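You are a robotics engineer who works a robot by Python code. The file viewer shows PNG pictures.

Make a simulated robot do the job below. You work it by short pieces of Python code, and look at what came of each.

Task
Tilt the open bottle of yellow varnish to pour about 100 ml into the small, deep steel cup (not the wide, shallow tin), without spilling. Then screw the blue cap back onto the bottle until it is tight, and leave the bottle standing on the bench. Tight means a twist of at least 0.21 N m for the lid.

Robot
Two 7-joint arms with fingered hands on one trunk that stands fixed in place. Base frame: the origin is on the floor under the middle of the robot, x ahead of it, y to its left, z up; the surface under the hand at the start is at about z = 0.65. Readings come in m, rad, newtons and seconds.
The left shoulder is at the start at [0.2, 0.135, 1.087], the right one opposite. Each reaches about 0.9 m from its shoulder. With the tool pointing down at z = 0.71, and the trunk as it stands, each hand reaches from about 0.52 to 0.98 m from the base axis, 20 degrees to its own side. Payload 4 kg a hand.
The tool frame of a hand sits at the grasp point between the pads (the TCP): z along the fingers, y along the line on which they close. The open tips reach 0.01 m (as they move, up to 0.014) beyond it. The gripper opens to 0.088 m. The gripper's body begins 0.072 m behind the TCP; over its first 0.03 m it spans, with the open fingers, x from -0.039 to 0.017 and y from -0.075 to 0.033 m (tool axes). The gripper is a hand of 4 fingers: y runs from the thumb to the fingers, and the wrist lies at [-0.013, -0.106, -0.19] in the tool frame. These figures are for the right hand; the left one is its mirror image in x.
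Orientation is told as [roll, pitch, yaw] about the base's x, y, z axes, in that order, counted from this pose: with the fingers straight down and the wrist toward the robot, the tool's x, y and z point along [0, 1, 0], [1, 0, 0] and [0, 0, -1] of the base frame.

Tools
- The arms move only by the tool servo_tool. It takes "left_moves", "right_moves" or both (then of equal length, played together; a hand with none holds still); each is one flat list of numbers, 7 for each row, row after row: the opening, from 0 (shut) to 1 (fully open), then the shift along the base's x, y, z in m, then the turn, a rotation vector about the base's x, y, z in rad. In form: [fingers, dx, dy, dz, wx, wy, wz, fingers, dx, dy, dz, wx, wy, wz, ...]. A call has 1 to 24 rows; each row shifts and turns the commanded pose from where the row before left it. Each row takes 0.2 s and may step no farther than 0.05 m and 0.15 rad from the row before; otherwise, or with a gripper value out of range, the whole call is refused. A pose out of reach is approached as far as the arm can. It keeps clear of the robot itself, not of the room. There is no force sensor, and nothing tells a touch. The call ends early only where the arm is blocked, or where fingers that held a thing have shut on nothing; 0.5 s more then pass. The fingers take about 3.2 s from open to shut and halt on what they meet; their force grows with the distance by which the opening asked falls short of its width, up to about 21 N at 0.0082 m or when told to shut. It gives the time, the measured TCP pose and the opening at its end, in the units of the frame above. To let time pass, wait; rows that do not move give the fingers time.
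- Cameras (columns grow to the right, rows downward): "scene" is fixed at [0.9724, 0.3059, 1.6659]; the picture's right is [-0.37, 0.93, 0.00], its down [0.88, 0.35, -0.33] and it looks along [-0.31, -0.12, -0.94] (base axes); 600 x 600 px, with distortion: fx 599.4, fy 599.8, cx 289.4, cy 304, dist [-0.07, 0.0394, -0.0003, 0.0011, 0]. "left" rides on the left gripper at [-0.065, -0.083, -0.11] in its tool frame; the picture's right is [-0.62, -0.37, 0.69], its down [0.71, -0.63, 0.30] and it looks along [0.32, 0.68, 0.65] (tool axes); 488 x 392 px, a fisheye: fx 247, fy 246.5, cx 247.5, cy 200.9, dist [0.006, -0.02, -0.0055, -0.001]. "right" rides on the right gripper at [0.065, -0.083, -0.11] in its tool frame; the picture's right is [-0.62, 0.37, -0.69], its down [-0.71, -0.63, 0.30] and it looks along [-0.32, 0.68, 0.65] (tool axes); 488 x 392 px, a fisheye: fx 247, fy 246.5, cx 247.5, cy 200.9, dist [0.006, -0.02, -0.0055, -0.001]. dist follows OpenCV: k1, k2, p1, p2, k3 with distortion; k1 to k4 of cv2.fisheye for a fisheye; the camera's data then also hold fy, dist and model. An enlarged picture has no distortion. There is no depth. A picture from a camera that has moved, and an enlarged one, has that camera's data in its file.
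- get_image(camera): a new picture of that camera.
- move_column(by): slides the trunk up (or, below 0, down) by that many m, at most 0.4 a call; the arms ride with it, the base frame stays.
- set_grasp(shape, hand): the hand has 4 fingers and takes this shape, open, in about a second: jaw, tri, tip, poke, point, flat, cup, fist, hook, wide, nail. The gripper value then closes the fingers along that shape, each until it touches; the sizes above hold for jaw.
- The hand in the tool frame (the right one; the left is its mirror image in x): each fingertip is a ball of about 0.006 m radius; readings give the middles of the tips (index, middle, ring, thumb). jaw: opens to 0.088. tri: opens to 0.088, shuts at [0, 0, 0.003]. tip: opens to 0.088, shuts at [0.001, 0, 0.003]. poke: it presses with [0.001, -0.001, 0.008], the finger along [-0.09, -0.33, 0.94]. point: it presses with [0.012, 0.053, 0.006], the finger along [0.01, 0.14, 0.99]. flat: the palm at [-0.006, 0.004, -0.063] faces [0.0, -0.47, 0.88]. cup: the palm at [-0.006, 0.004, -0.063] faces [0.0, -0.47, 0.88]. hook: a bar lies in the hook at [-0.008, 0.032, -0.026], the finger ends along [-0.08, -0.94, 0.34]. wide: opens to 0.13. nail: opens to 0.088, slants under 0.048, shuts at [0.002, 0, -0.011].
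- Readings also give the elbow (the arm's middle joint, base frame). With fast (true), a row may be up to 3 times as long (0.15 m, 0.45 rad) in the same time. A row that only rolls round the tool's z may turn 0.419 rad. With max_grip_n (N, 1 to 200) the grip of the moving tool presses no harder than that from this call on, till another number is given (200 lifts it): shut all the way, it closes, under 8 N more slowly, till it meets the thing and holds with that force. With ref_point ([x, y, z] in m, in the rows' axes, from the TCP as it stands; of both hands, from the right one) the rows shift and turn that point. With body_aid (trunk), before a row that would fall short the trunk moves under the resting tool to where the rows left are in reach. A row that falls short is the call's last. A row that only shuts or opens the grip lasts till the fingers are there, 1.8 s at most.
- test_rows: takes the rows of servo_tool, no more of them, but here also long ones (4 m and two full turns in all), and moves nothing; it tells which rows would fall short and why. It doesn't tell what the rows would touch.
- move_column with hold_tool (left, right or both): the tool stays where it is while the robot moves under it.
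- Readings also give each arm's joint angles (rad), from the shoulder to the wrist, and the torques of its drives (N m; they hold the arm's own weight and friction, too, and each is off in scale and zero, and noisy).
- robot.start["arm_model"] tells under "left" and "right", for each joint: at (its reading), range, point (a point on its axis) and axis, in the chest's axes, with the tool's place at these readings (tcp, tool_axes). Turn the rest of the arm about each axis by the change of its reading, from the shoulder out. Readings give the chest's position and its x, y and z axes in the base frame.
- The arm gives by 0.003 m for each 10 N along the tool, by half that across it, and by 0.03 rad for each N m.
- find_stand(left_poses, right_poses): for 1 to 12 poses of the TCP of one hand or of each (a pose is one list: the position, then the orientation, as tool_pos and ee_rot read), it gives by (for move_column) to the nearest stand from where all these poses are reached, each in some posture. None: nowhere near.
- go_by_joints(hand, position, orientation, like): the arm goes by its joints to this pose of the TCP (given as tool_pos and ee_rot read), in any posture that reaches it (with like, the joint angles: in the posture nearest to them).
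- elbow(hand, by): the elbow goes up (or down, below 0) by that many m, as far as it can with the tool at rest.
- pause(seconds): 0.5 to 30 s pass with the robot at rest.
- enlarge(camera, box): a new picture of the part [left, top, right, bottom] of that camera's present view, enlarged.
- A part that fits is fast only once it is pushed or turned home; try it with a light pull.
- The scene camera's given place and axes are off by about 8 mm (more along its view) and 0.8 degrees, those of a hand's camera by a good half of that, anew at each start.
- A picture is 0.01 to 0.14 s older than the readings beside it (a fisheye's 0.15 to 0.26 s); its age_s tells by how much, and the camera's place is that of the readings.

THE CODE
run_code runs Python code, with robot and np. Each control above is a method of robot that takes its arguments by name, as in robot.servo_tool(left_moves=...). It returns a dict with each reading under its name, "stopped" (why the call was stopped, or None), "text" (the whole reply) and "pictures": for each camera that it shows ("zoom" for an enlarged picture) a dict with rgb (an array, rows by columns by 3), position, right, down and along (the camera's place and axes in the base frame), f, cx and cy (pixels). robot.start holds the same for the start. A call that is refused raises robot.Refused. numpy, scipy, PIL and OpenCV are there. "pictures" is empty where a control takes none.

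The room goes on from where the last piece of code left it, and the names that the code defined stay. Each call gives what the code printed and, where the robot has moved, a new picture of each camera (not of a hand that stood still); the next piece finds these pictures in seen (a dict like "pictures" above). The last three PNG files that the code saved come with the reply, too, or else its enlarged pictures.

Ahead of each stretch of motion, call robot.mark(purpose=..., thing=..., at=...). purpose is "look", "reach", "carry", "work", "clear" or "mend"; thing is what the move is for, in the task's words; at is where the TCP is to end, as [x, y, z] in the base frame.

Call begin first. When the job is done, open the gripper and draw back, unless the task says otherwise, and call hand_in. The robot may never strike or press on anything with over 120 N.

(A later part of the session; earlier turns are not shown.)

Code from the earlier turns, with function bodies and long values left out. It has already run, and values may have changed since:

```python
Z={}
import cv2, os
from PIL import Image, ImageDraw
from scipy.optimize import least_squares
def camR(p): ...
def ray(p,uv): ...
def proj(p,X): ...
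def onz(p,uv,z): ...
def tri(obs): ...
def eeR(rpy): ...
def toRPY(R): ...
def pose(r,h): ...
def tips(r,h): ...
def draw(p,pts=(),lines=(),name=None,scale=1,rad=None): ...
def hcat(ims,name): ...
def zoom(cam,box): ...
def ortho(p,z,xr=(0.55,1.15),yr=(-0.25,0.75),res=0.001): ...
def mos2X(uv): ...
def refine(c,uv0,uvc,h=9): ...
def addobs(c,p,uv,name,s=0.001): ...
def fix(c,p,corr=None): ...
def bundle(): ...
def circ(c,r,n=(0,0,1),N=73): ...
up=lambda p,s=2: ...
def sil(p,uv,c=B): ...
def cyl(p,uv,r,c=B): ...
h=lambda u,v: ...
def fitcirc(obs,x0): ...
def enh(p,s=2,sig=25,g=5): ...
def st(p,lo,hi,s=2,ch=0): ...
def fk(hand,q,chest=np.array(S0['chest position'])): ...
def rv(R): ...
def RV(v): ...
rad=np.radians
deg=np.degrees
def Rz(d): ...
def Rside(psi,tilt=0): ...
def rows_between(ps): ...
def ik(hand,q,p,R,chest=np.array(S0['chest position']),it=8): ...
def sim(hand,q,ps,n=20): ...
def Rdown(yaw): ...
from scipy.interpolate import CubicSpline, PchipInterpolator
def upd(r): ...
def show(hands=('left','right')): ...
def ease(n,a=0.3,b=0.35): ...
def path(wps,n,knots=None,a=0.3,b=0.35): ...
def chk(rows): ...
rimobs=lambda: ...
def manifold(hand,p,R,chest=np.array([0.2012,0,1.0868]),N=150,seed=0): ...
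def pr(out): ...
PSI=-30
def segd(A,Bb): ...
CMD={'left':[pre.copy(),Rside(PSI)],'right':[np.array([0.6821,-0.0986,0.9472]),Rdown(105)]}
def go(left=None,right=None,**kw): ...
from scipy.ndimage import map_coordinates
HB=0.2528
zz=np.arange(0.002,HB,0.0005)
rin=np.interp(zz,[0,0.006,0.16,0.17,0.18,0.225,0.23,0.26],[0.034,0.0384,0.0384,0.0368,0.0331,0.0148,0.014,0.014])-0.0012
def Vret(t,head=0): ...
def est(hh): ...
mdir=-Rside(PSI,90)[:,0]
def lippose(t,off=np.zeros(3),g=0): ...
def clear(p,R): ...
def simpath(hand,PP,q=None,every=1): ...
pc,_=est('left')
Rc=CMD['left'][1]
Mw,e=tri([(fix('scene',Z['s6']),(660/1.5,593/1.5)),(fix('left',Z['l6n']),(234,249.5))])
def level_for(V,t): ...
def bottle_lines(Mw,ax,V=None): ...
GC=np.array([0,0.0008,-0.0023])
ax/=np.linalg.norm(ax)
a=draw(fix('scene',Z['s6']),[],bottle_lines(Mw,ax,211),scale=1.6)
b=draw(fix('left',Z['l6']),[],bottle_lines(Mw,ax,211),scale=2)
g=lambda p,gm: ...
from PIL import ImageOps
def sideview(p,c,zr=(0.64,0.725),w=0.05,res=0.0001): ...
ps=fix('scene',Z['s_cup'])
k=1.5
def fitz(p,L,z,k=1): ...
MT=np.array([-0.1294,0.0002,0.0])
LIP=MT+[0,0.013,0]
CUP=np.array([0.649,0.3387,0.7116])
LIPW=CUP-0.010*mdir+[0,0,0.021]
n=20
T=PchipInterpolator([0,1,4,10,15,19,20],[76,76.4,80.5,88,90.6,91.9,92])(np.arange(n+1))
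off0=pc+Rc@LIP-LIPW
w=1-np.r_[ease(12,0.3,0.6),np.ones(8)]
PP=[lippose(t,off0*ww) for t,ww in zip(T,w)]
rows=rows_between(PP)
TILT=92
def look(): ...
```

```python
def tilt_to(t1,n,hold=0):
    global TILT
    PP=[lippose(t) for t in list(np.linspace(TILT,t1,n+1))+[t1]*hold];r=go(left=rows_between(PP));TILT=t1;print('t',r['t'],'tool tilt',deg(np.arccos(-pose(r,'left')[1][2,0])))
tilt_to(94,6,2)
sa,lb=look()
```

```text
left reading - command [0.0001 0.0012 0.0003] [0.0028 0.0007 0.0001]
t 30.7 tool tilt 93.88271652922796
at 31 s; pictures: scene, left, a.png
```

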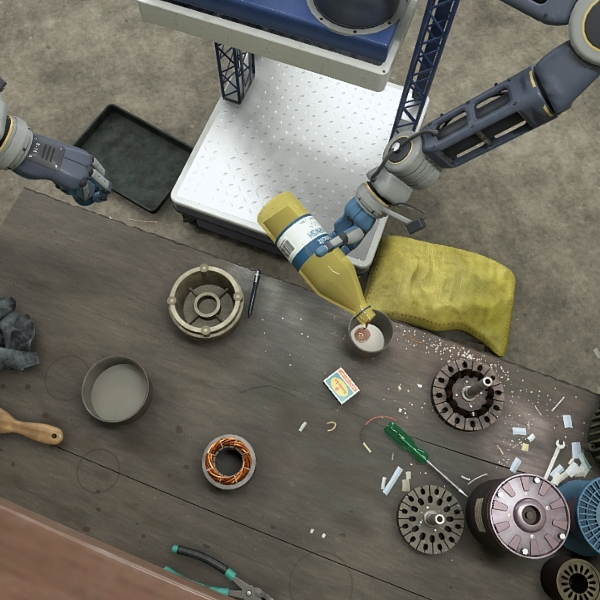

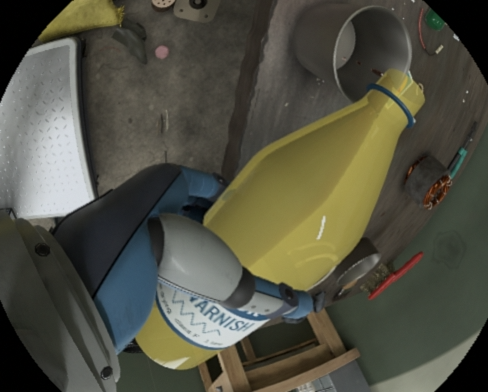

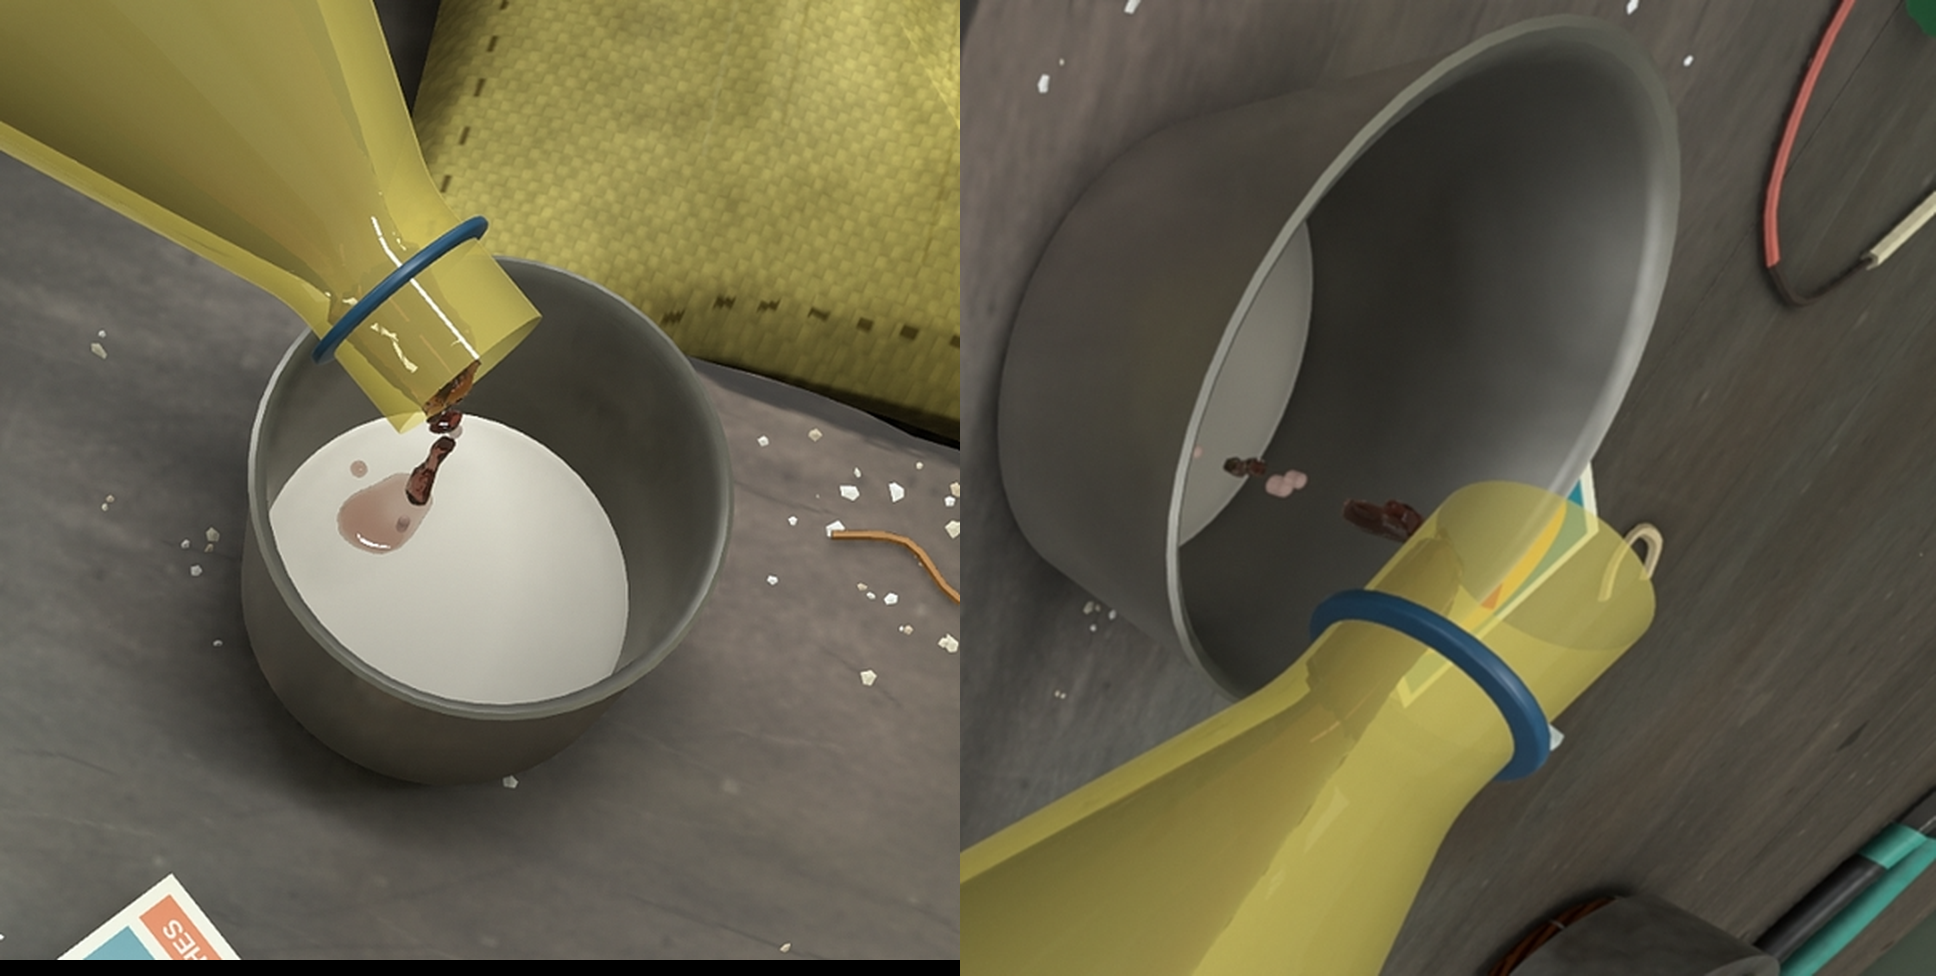

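```python
def cupr(hh): return 0.031+0.064*hh
def cupV(hh): return np.pi*hh/3*(0.031**2+0.031*cupr(hh)+cupr(hh)**2)*1e6
def look():
    a=zoom('scene',[325,285,415,375]);b=zoom('left',[290,5,430,145])
    L=[circ(np.r_[CUP[:2],0.652+hh],cupr(hh)) for hh in(0.01,0.02,0.031)]
    ia=draw(fix('scene',a),[],[l[2:9] for l in L],scale=1.6)
    hcat([ia,up(b,2)],'a.png');return a,b
tilt_to(95.5,5,3)
sa,lb=look()
```

```text
left reading - command [ 0.0004  0.0013 -0.0002] [ 0.0024 -0.0003 -0.0019]
t 36.7 tool tilt 95.37387502991761
at 37 s; pictures: scene, left, a.png
```

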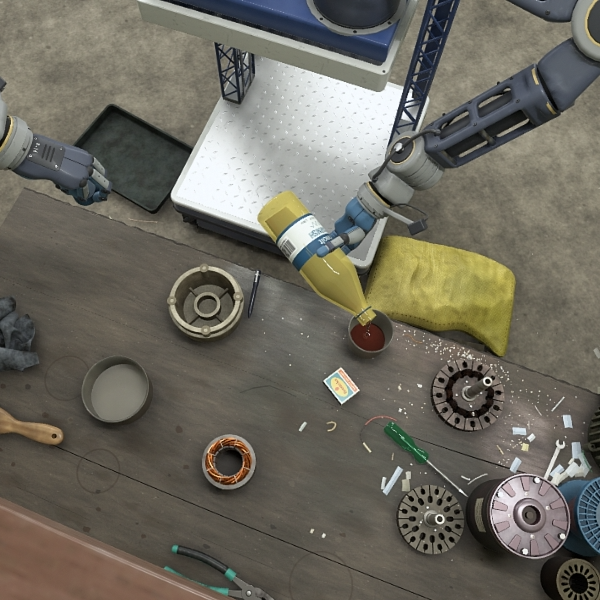

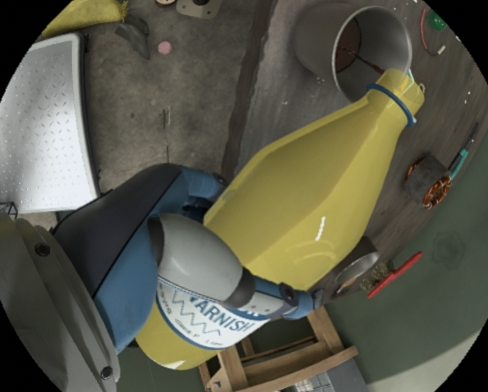

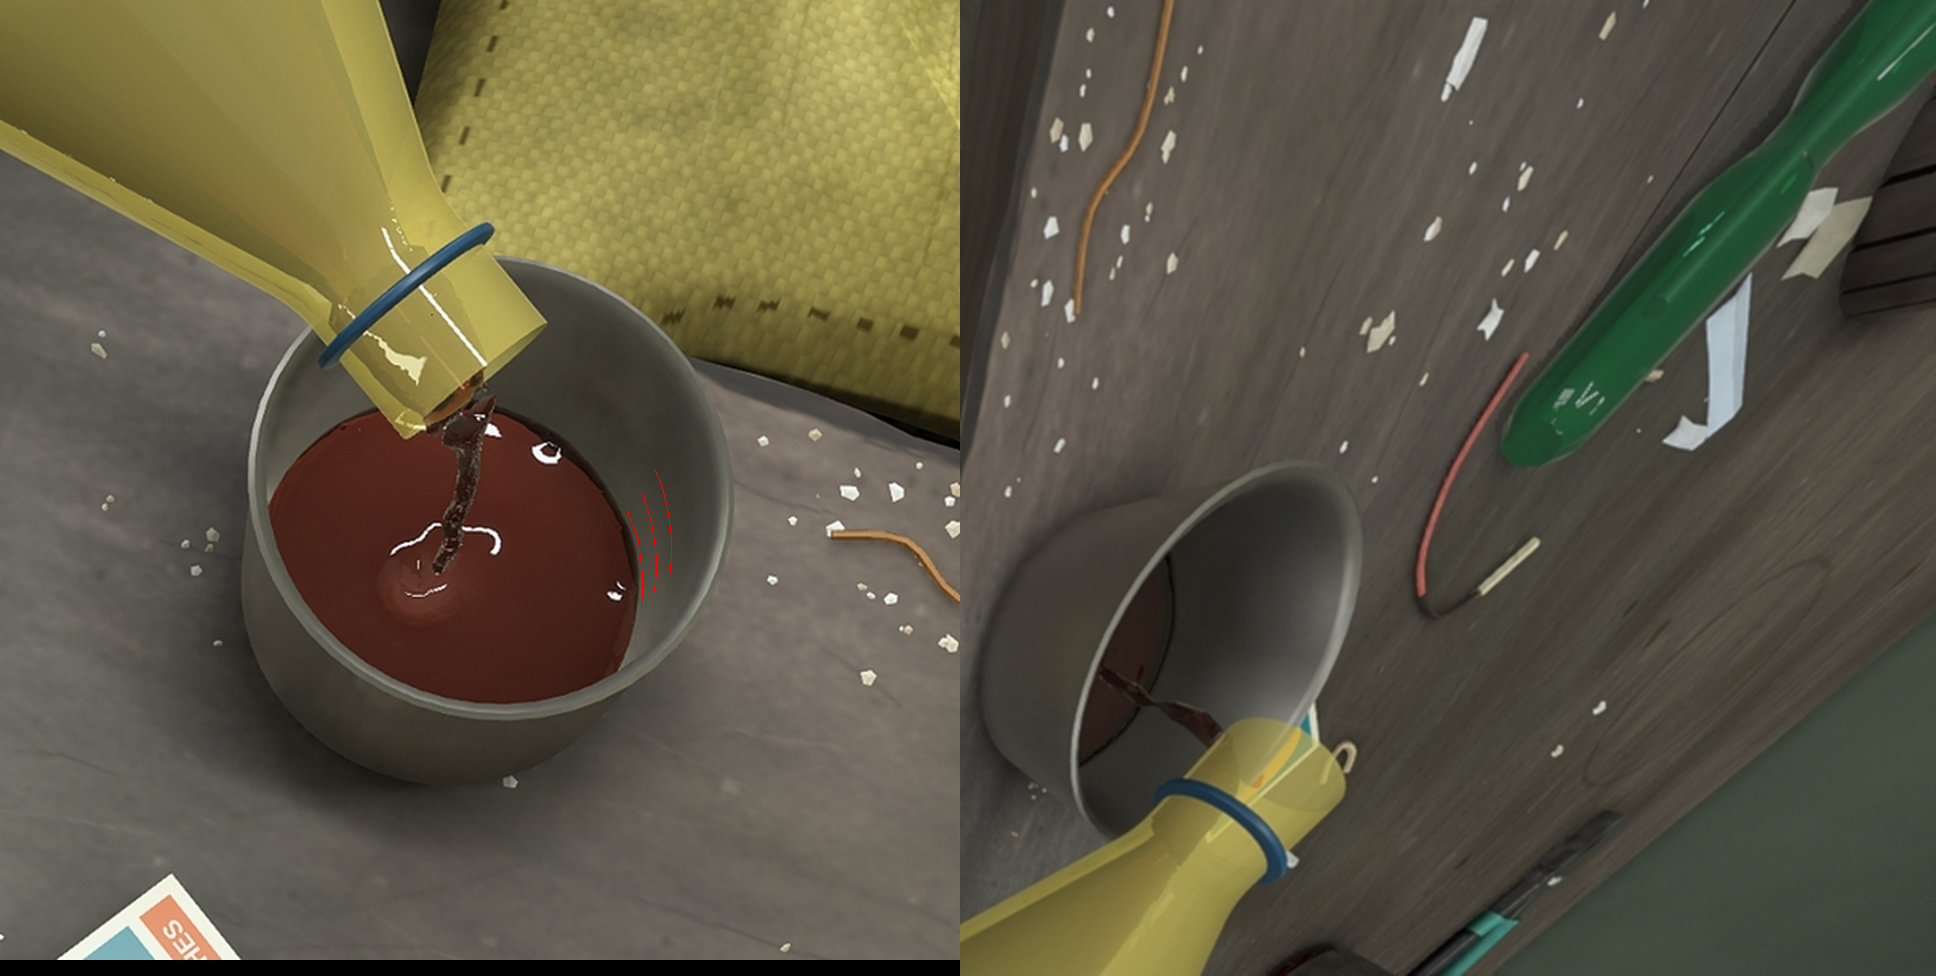

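```python
HS=np.arange(0,0.05,0.00025);AZ=rad(np.arange(105,150,3.))
XS=np.array([[[CUP[0]+cupr(hh)*np.cos(a),CUP[1]+cupr(hh)*np.sin(a),0.652+hh] for a in AZ] for hh in HS])
UVS=proj(fix('scene',sa),XS.reshape(-1,3))
def level(a):
    G=map_coordinates(np.asarray(a['rgb'])[...,1].astype(float),[UVS[:,1],UVS[:,0]],order=1).reshape(len(HS),-1).mean(1)
    d=G[4:]-G[:-4];i=d.argmax()+2;return HS[i]
print('earlier',level(sa),cupV(level(sa)))
LOG=[]
def meas():
    r=robot.enlarge(camera='scene',box=[325,285,415,375]);a=r['pictures']['zoom'];hh=level(a);LOG.append((r.get('t'),TILT,hh,cupV(hh)));print('t',r.get('t'),'tilt',TILT,'h %.4f V %.1f'%(hh,cupV(hh)));return a,hh
def look():
    a,hh=meas();b=zoom('left',[290,25,430,165])
    ia=draw(fix('scene',a),[],[XS[np.argmin(abs(HS-hh))][:5],XS[np.argmin(abs(HS-0.031))][:3]],scale=1.6)
    hcat([ia,up(b,2)],'a.png');return a,b
sa,lb=look()
```

```text
earlier 0.006500000000000001 19.88847732806939
t None tilt 95.5 h 0.0140 V 43.5
at 41 s; pictures: a.png
```

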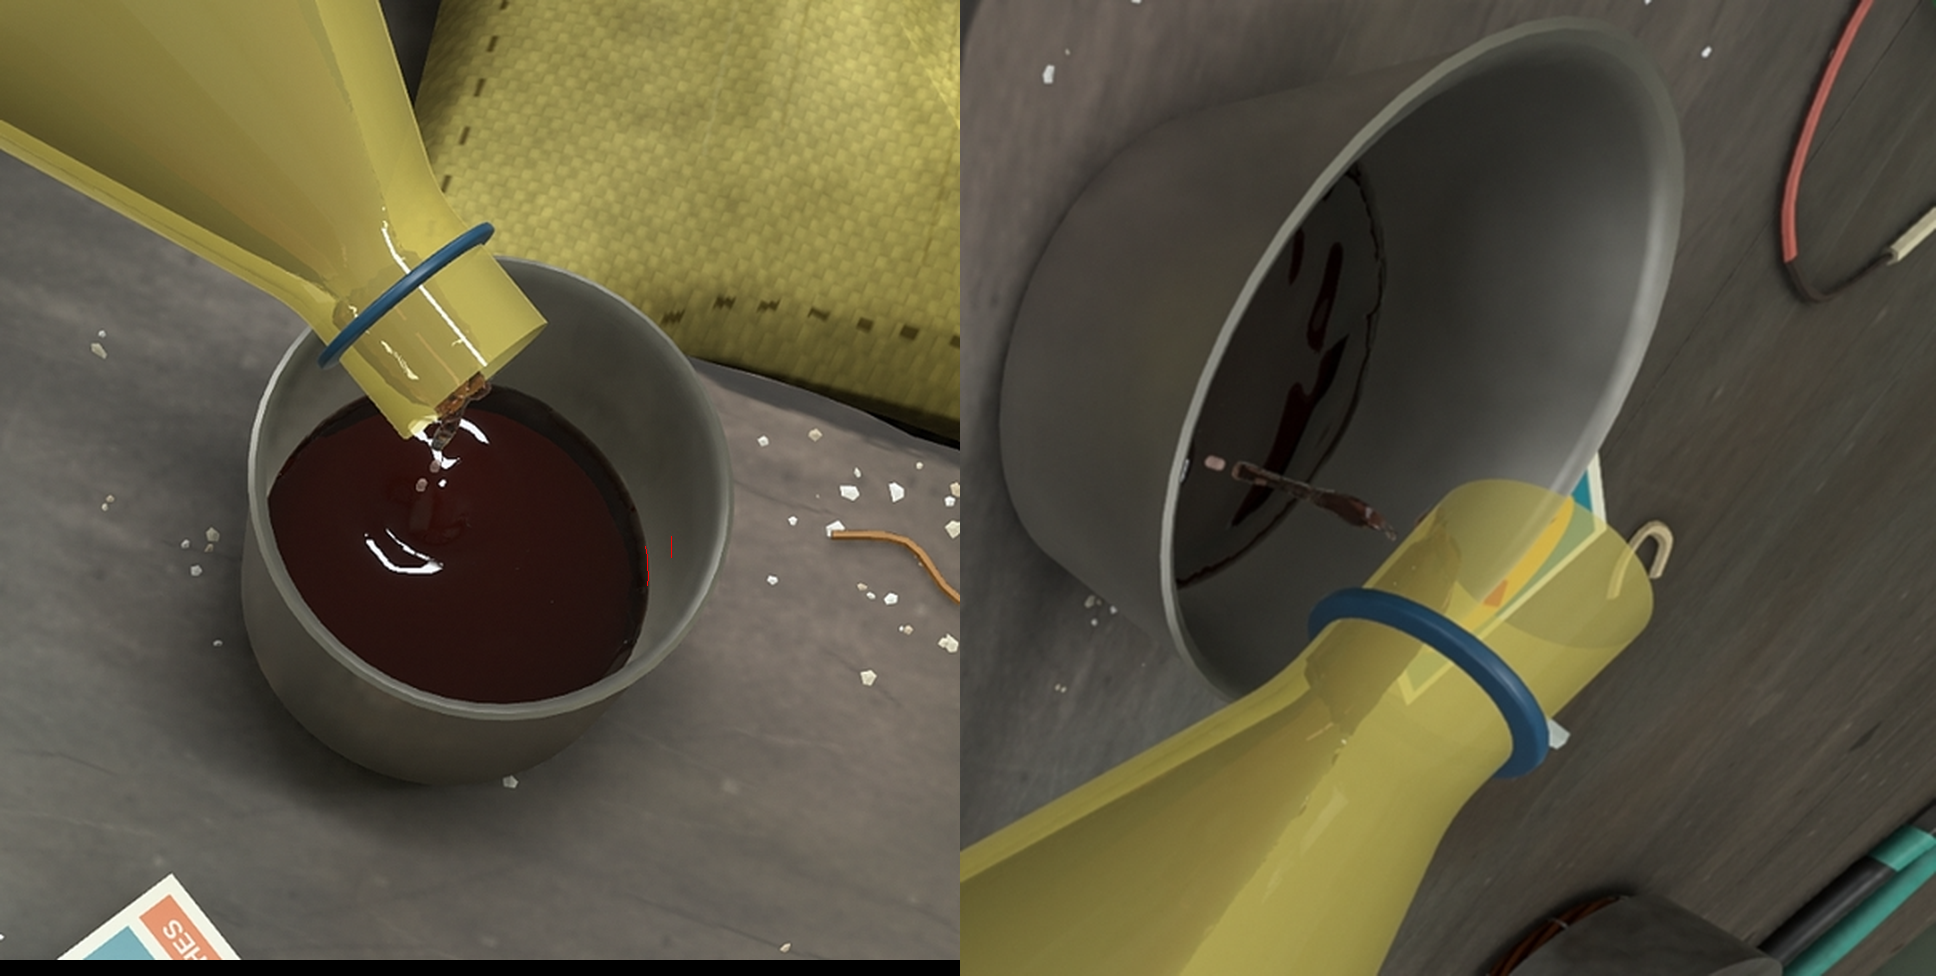

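```python
meas()
tilt_to(97.0,8,0)
for i in range(4):
    a,hh=meas()
    if cupV(hh)>=97:
        tilt_to(90,4);break
    r=upd(robot.pause(seconds=0.8));print(r['t'])
sa,lb=look()
```

```text
t None tilt 95.5 h 0.0178 V 55.6
left reading - command [ 0.0015  0.0014 -0.0006] [ 0.0038 -0.0003 -0.0019]
t 47.3 tool tilt 96.80587732059172
t None tilt 97.0 h 0.0203 V 63.7
48.4
t None tilt 97.0 h 0.0232 V 73.6
49.5
t None tilt 97.0 h 0.0253 V 80.3
50.6
t None tilt 97.0 h 0.0265 V 84.5
51.7
t None tilt 97.0 h 0.0278 V 88.7
at 52 s; pictures: scene, left, a.png
```

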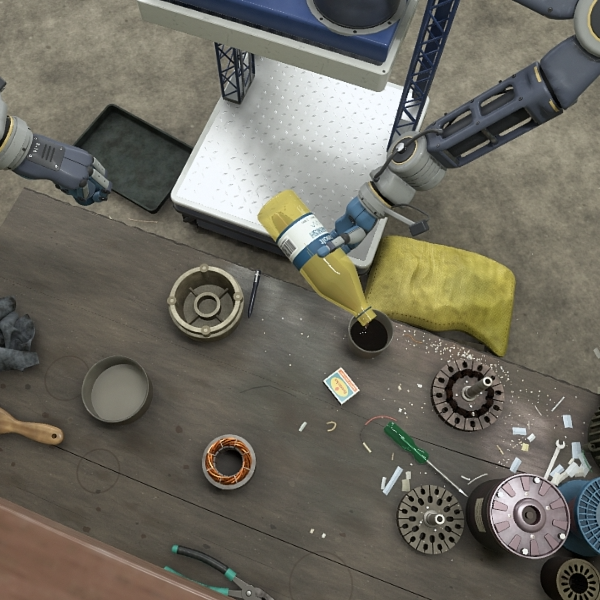

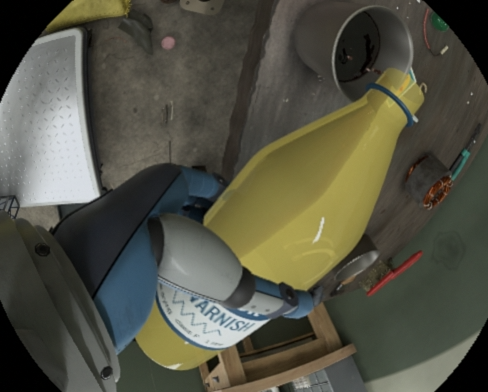

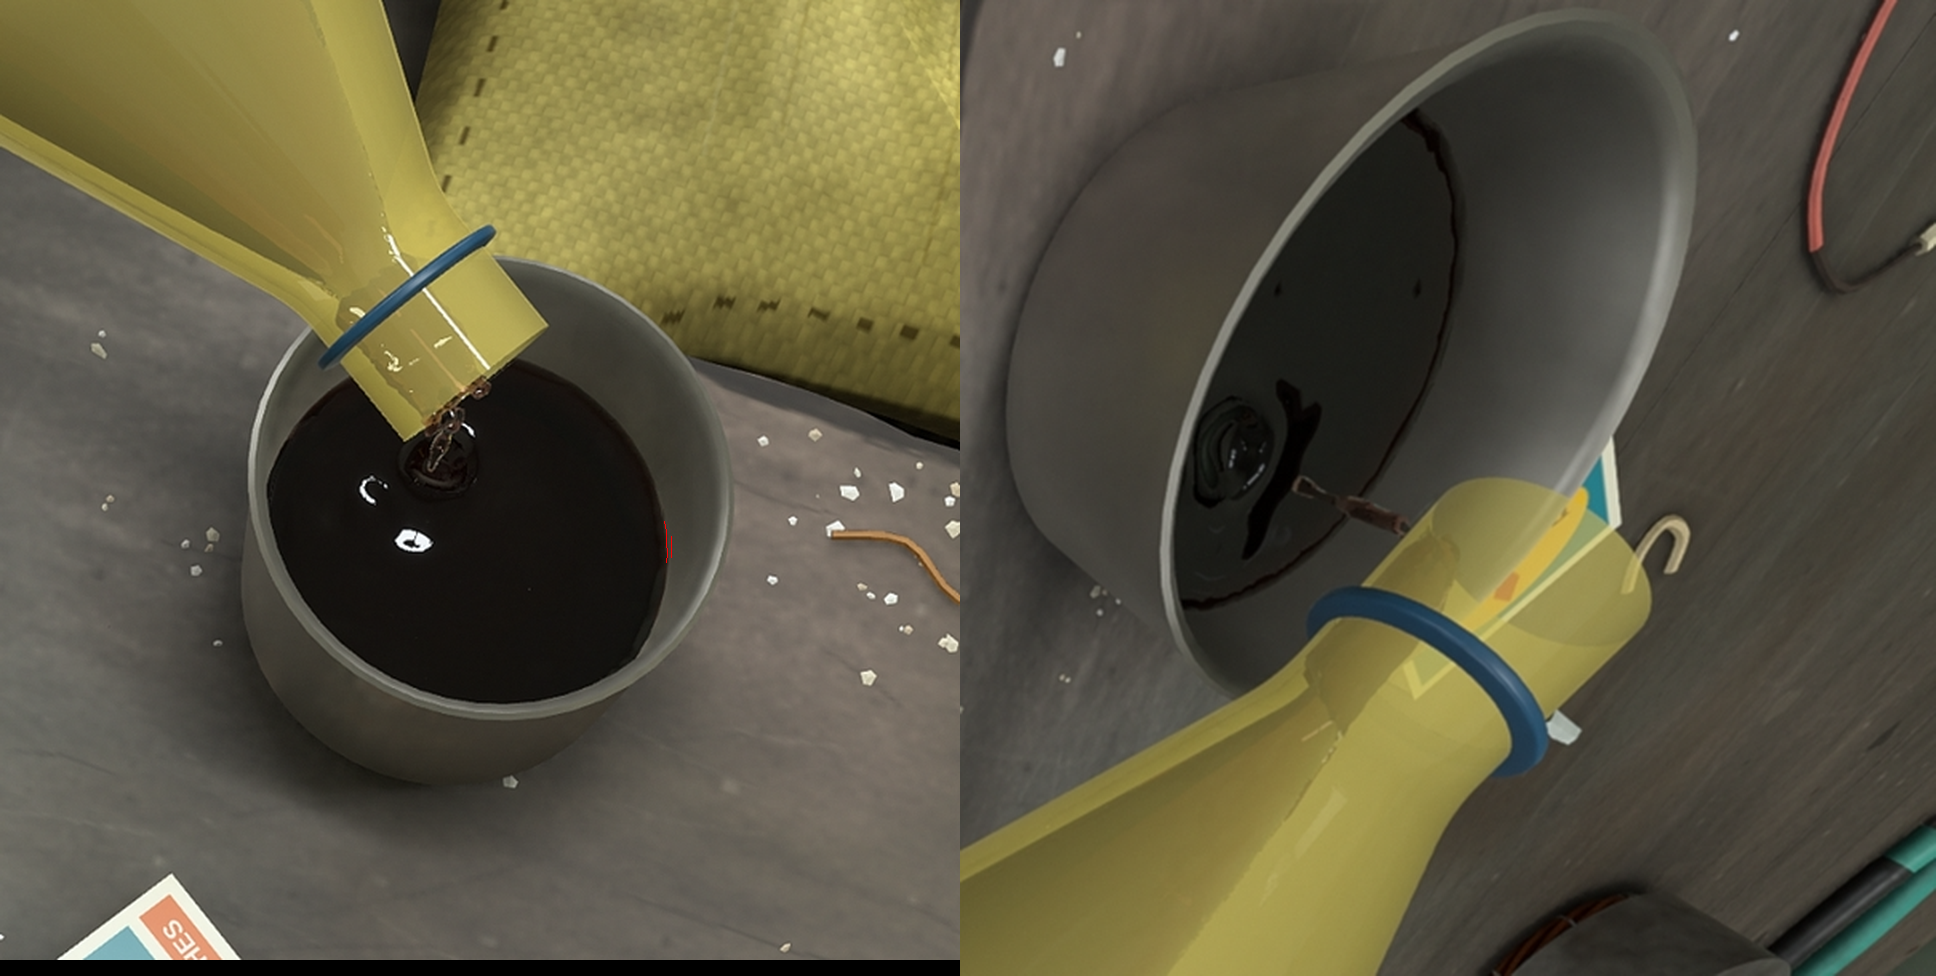

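```python
for i in range(5):
    a,hh=meas()
    if cupV(hh)>=100.5: break
    r=upd(robot.pause(seconds=0.6));print(r['t'])
s=ease(9,0.3,0.4);T=TILT+(82-TILT)*s
PP=[lippose(t,np.array([0,0,0.022*ss**2])) for t,ss in zip(T,s)];PP+=[PP[-1]]*2
go(left=rows_between(PP));TILT=82;show(['left'])
sa,lb=look()
```

```text
t None tilt 97.0 h 0.0305 V 98.0
56.8
t None tilt 97.0 h 0.0318 V 102.3
left reading - command [ 0.      0.0019 -0.0009] [-0.0011  0.0018  0.0001]
t 59.4 stopped None chest [0.2013, 0.0, 1.0852]
left [0.5792, 0.2183, 0.748] [-1.563, 1.433, 1.055] open 0.0768 
  tips [[-0.0047, 0.044, 0.0045], [0.0086, 0.0433, 0.0043], [0.0237, 0.0438, 0.0005], [0.0004, -0.0407, 0.004]] 
  q [1.269, 1.429, 0.508, 2.311, 2.417, 0.677, -1.18] tau [0.07, -14.23, 4.26, 2.19, -0.53, 0.42, 0.06] elbow [0.3247, 0.473, 1.104]
t None tilt 82 h 0.0318 V 102.3
at 60 s; pictures: scene, left, a.png
```

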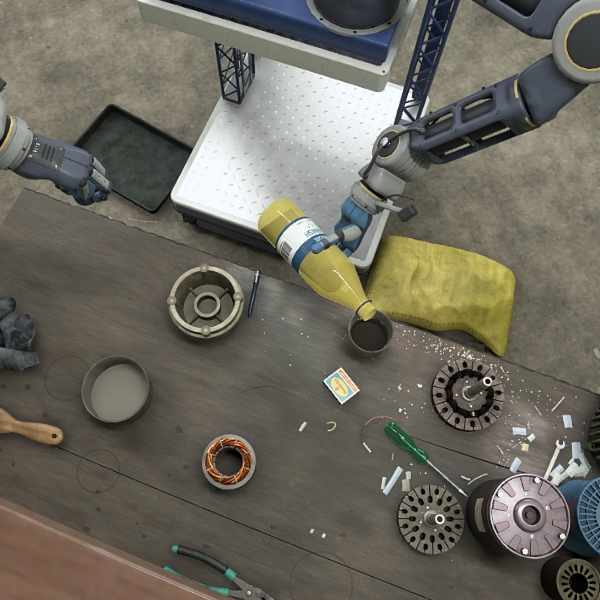

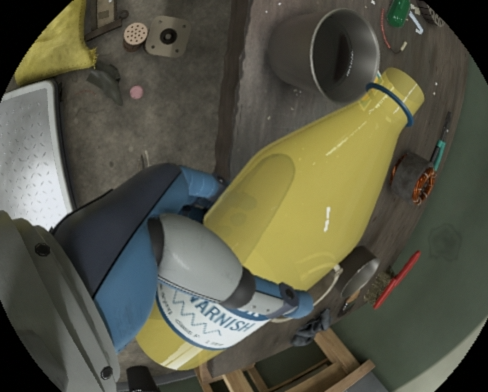

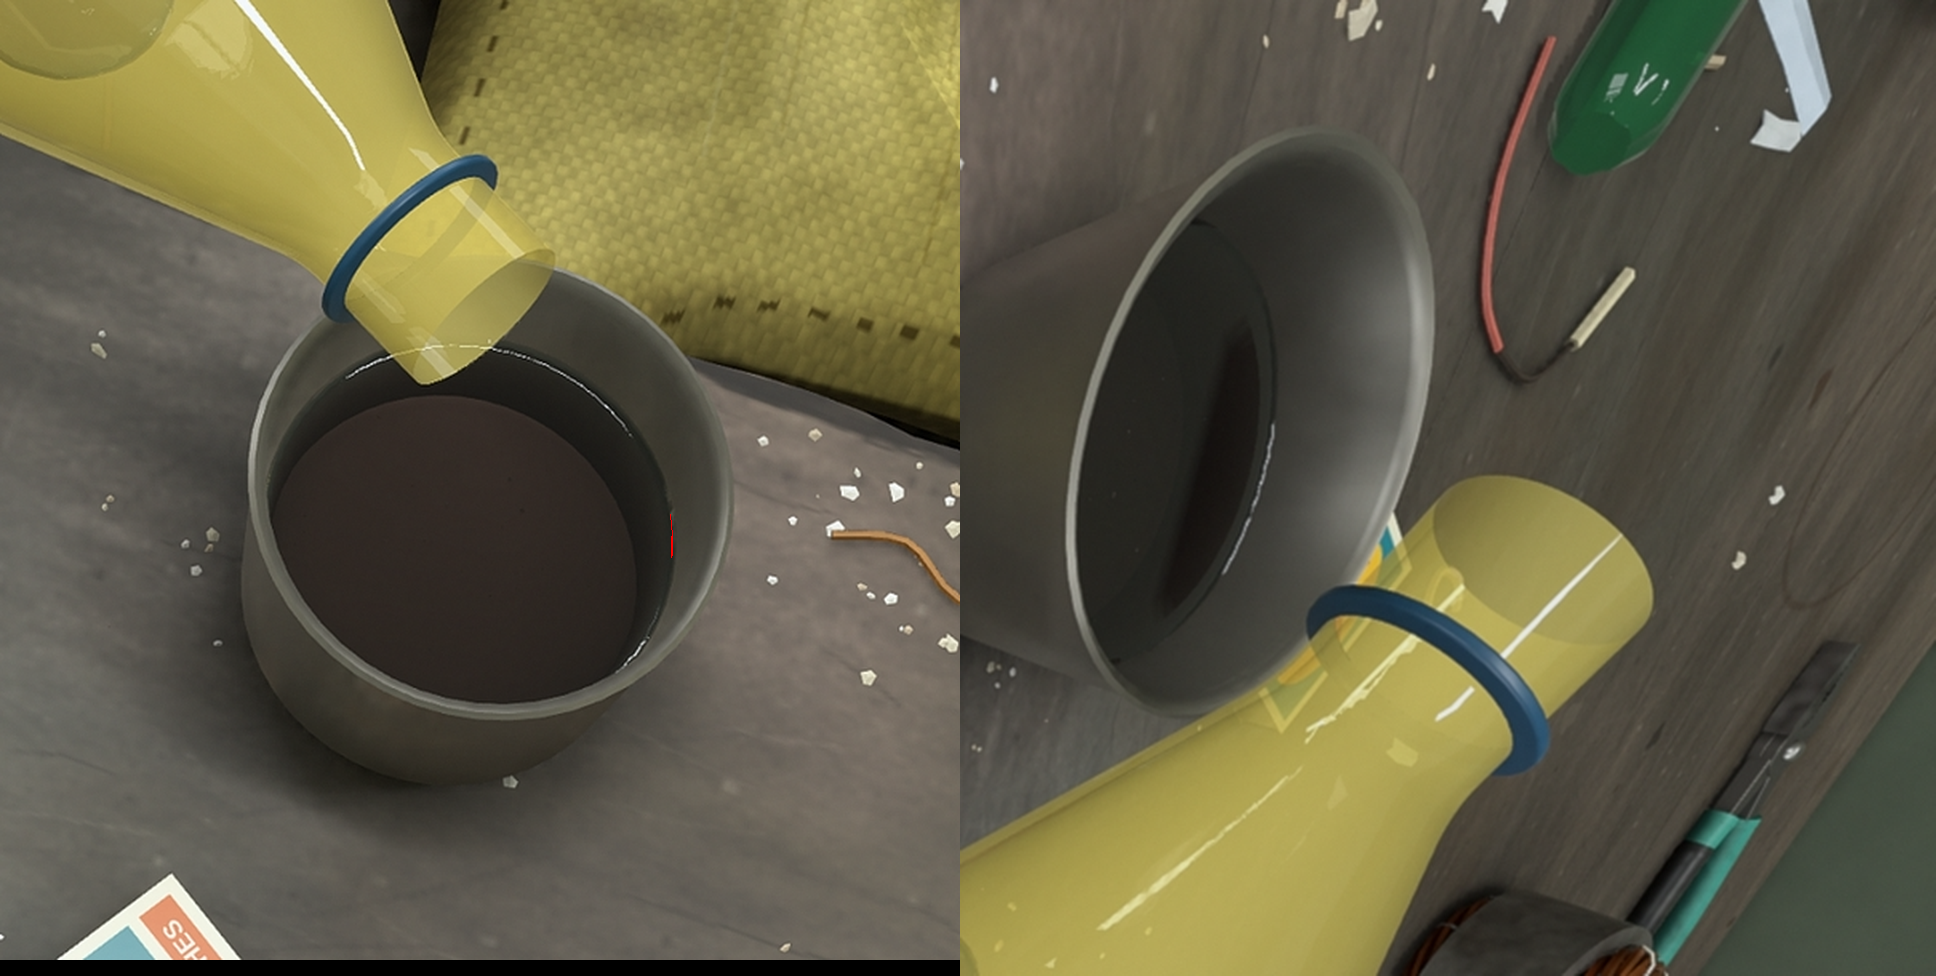

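```python
pc,_=est('left');Rc=CMD['left'][1]
Z['s7']=zoom('scene',[240,180,400,340]);Z['l7']=zoom('left',[200,120,380,300]);Z['l7n']=zoom('left',[355,55,440,140]);Z['l7b']=zoom('left',[125,245,275,392])
Mw=pc+Rc@MT+[-0.0003,-0.0008,0];ax=Mw-(pc+Rc@GC+[0.001,-0.001,0]);ax/=np.linalg.norm(ax);print('tilt',deg(np.arccos(ax[2])))
a=draw(fix('scene',Z['s7']),[],bottle_lines(Mw,ax,110)[-1:],scale=1.6);b=draw(fix('left',Z['l7']),[],bottle_lines(Mw,ax,110)[-1:],scale=2);hcat([a,b],'a.png')
hcat([up(Z[k],1) for k in('l4n','l7n','l4b','l7b')],'b.png')
for spot in[(0.71,0.21),(0.74,0.20)]:
    print(spot)
    PP=path([(pc,Rc,0),(np.array([0.625,0.225,0.80]),Rside(PSI,55),0),(np.r_[spot[0]-0.015,spot[1]+0.006,0.815],Rside(PSI-3,15),0),(np.r_[spot,0.79],Rside(PSI-5),0)],20)
    ql=simpath('left',PP,every=2);A=fk('left',ql)[2]
    pr_,Rr_=est('right');q=simpath('right',path([(pr_,Rr_,0),(np.r_[spot,0.93],Rdown(170),0)],12),every=4)
    for y in range(170,-140,-10):
        q,e,Bb=ik('right',q,np.r_[spot,0.905],Rdown(y))
        if y%30==20 or y<-90:print(y,q.round(2),'%.4f'%e,Bb[3].round(2),'d %.3f'%segd([A[1],A[3],A[5]],[Bb[1],Bb[3],Bb[5]]))
```

```text
tilt 81.70416224906863
(0.71, 0.21)
0 [ 1.27  1.43  0.51  2.3   2.42  0.68 -1.18] e0.0000 [0.579 0.218 0.749] el [0.33 0.47 1.1 ] tilt 82 ('cup', 0.031)
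2 [ 1.24  1.41  0.51  2.32  2.44  0.72 -1.21] e0.0000 [0.584 0.219 0.756] el [0.33 0.47 1.11] tilt 79 ('cup', 0.038)
4 [ 1.19  1.37  0.5   2.35  2.51  0.84 -1.31] e0.0000 [0.597 0.222 0.774] el [0.35 0.46 1.13] tilt 72 ('table', 0.05)
6 [ 1.11  1.33  0.5   2.36  2.58  0.98 -1.43] e0.0000 [0.614 0.225 0.793] el [0.37 0.45 1.14] tilt 61 ('bell', 0.042)
8 [ 1.04  1.33  0.49  2.35  2.63  1.13 -1.56] e0.0000 [0.633 0.225 0.803] el [0.4  0.43 1.14] tilt 51 ('bell', 0.03)
10 [ 0.97  1.35  0.48  2.3   2.65  1.26 -1.68] e0.0000 [0.653 0.223 0.809] el [0.42 0.42 1.13] tilt 40 ('bell', 0.02)
12 [ 0.9   1.37  0.47  2.24  2.65  1.37 -1.8 ] e0.0000 [0.673 0.22  0.813] el [0.44 0.41 1.13] tilt 29 ('bell', 0.018)
14 [ 0.84  1.4   0.45  2.17  2.62  1.46 -1.91] e0.0000 [0.69  0.217 0.815] el [0.45 0.39 1.11] tilt 19 ('bell', 0.024)
16 [ 0.79  1.45  0.41  2.09  2.57  1.55 -2.  ] e0.0000 [0.702 0.214 0.809] el [0.47 0.38 1.1 ] tilt 9 ('table', 0.033)
18 [ 0.75  1.51  0.38  2.    2.53  1.61 -2.05] e0.0000 [0.708 0.211 0.795] el [0.47 0.37 1.08] tilt 2 ('table', 0.022)
20 [ 0.73  1.53  0.37  1.97  2.51  1.63 -2.07] e0.0000 [0.71 0.21 0.79] el [0.48 0.37 1.07] tilt 0 ('table', 0.018)
0 [ 0.87  1.37  1.5   1.61 -0.77  1.23 -1.23] e0.0000 [ 0.68  -0.099  0.948] el [ 0.46 -0.38  1.16]
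4 [ 0.58  1.41  1.5   1.43 -0.77  1.39 -1.4 ] e0.0000 [ 0.689 -0.008  0.942] el [ 0.52 -0.3   1.14]
8 [ 0.07  1.47  1.48  0.91 -0.81  1.72 -1.78] e0.0000 [0.702 0.126 0.935] el [ 0.56 -0.12  1.12]
12 [-2.16 -1.47  2.57  0.03  1.27  2.01 -3.  ] e1.1784 [0.71 0.21 0.93] el [-0.01  0.12  0.93]
170 [ 2.16 -1.31  1.91  1.44  2.86 -0.36 -1.58] 0.4675 [ 0.22 -0.1   1.45] d 0.184
140 [ 2.16 -1.47  1.75  0.79  1.84  1.97 -2.33] 0.1160 [0.43 0.14 1.12] d 0.149
110 [ 2.16 -1.46  1.73  1.15  1.96  1.79 -2.06] 0.0177 [0.43 0.14 1.12] d 0.150
80 [ 2.03 -1.43  1.73  1.45  2.05  1.55 -1.77] 0.0000 [0.39 0.17 1.13] d 0.111
50 [ 1.87 -1.42  1.71  1.64  2.07  1.25 -1.37] 0.0000 [0.34 0.19 1.13] d 0.072
20 [ 1.75 -1.45  1.67  1.68  1.9   0.95 -0.78] 0.0000 [0.3  0.21 1.13] d 0.047
-10 [ 1.7  -1.47  1.66  1.56  1.42  0.84  0.08] 0.0054 [0.28 0.21 1.12] d 0.039
-40 [ 1.76 -1.47  1.67  1.32  0.96  1.06  0.92] 0.0123 [0.3  0.21 1.12] d 0.042
-70 [ 1.94 -1.47  1.73  0.95  0.76  1.46  1.55] 0.0115 [0.36 0.19 1.12] d 0.077
-100 [ 2.16 -1.47  1.86  0.3   0.78  1.96  2.22] 0.0527 [0.43 0.14 1.12] d 0.147
-110 [ 2.16 -1.47  1.96  0.03  0.89  2.01  2.58] 0.2052 [0.43 0.14 1.11] d 0.099
-120 [ 2.16 -1.47  1.98  0.08  0.93  2.01  2.66] 0.2165 [0.43 0.14 1.11] d 0.099
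-130 [ 2.16 -1.47  2.02  0.17  0.98  2.01  2.8 ] 0.2322 [0.43 0.14 1.11] d 0.098
(0.74, 0.2)
0 [ 1.27  1.43  0.51  2.3   2.42  0.68 -1.18] e0.0000 [0.579 0.218 0.749] el [0.33 0.47 1.1 ] tilt 82 ('cup', 0.031)
2 [ 1.25  1.41  0.5   2.32  2.44  0.72 -1.21] e0.0000 [0.583 0.219 0.756] el [0.33 0.47 1.11] tilt 79 ('cup', 0.038)
4 [ 1.19  1.37  0.5   2.35  2.51  0.84 -1.31] e0.0000 [0.595 0.222 0.774] el [0.35 0.46 1.13] tilt 72 ('table', 0.05)
6 [ 1.12  1.33  0.5   2.37  2.58  0.99 -1.43] e0.0000 [0.613 0.225 0.793] el [0.37 0.45 1.14] tilt 61 ('bell', 0.043)
8 [ 1.04  1.33  0.5   2.34  2.63  1.13 -1.56] e0.0000 [0.635 0.225 0.803] el [0.4  0.43 1.14] tilt 51 ('bell', 0.028)
10 [ 0.95  1.35  0.5   2.28  2.67  1.24 -1.68] e0.0000 [0.664 0.22  0.809] el [0.42 0.42 1.13] tilt 40 ('bell', 0.013)
12 [ 0.86  1.37  0.5   2.19  2.69  1.33 -1.79] e0.0000 [0.695 0.214 0.813] el [0.45 0.4  1.13] tilt 29 ('bell', 0.008)
14 [ 0.79  1.4   0.48  2.1   2.68  1.42 -1.89] e0.0000 [0.719 0.208 0.815] el [0.47 0.38 1.12] tilt 19 ('bell', 0.015)
16 [ 0.73  1.45  0.44  2.02  2.63  1.5  -1.98] e0.0000 [0.732 0.203 0.809] el [0.48 0.36 1.1 ] tilt 9 ('bell', 0.03)
18 [ 0.69  1.5   0.41  1.93  2.59  1.56 -2.03] e0.0000 [0.738 0.201 0.795] el [0.49 0.35 1.08] tilt 2 ('table', 0.022)
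20 [ 0.68  1.52  0.39  1.9   2.57  1.58 -2.05] e0.0000 [0.74 0.2  0.79] el [0.49 0.35 1.07] tilt 0 ('table', 0.018)
0 [ 0.87  1.37  1.5   1.61 -0.77  1.23 -1.23] e0.0000 [ 0.68  -0.099  0.948] el [ 0.46 -0.38  1.16]
4 [ 0.57  1.42  1.5   1.39 -0.77  1.41 -1.42] e0.0000 [ 0.698 -0.011  0.942] el [ 0.52 -0.3   1.14]
8 [ 0.01  1.48  1.47  0.74 -0.82  1.79 -1.86] e0.0000 [0.724 0.119 0.935] el [ 0.56 -0.1   1.12]
12 [0.51 0.71 2.57 2.57 2.86 0.25 1.51] e0.5654 [0.74 0.2  0.93] el [0.42 0.15 1.1 ]
170 [ 2.16 -1.47  2.57  0.03  2.86 -2.01 -3.  ] 0.8477 [0.42 0.15 1.09] d 0.073
140 [ 2.16 -1.47  2.57  0.03  2.86 -2.01 -3.  ] 0.7200 [0.42 0.15 1.09] d 0.073
110 [ 2.16 -1.47  2.57  0.03  2.86 -2.01 -3.  ] 0.5993 [0.42 0.15 1.09] d 0.073
80 [ 2.16 -1.47  2.57  0.03  2.86 -2.01 -3.  ] 0.4925 [0.42 0.15 1.09] d 0.073
50 [ 2.16 -1.47  2.57  0.03  2.86 -2.01 -3.  ] 0.4115 [0.42 0.15 1.09] d 0.073
20 [ 2.16 -1.47  2.57  0.03  2.86 -2.01 -3.  ] 0.3742 [0.42 0.15 1.09] d 0.073
-10 [ 2.16 -1.47  2.57  0.03  2.86 -2.01 -2.63] 0.3184 [0.42 0.15 1.09] d 0.073
-40 [ 2.16 -1.47  2.57  0.03  2.86 -2.01 -2.06] 0.2368 [0.42 0.15 1.09] d 0.073
-70 [ 2.16 -1.47  2.57  0.03  2.86 -2.01 -1.43] 0.1805 [0.42 0.15 1.09] d 0.073
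-100 [ 2.16 -1.43  2.57  0.27  2.86 -1.93 -0.76] 0.2123 [0.42 0.15 1.09] d 0.073
-110 [ 2.16 -1.04  2.57  1.01  2.86 -1.55 -0.89] 0.3512 [0.3  0.09 1.36] d 0.173
-120 [ 2.16 -1.17  2.02  1.5   2.86 -1.28 -1.08] 0.6819 [0.18 0.05 1.4 ] d 0.233
-130 [ 2.16 -1.47  2.57  0.03  2.86 -2.01 -0.54] 0.2333 [0.41 0.14 1.19] d 0.154
at 60 s; pictures: a.png, b.png
```

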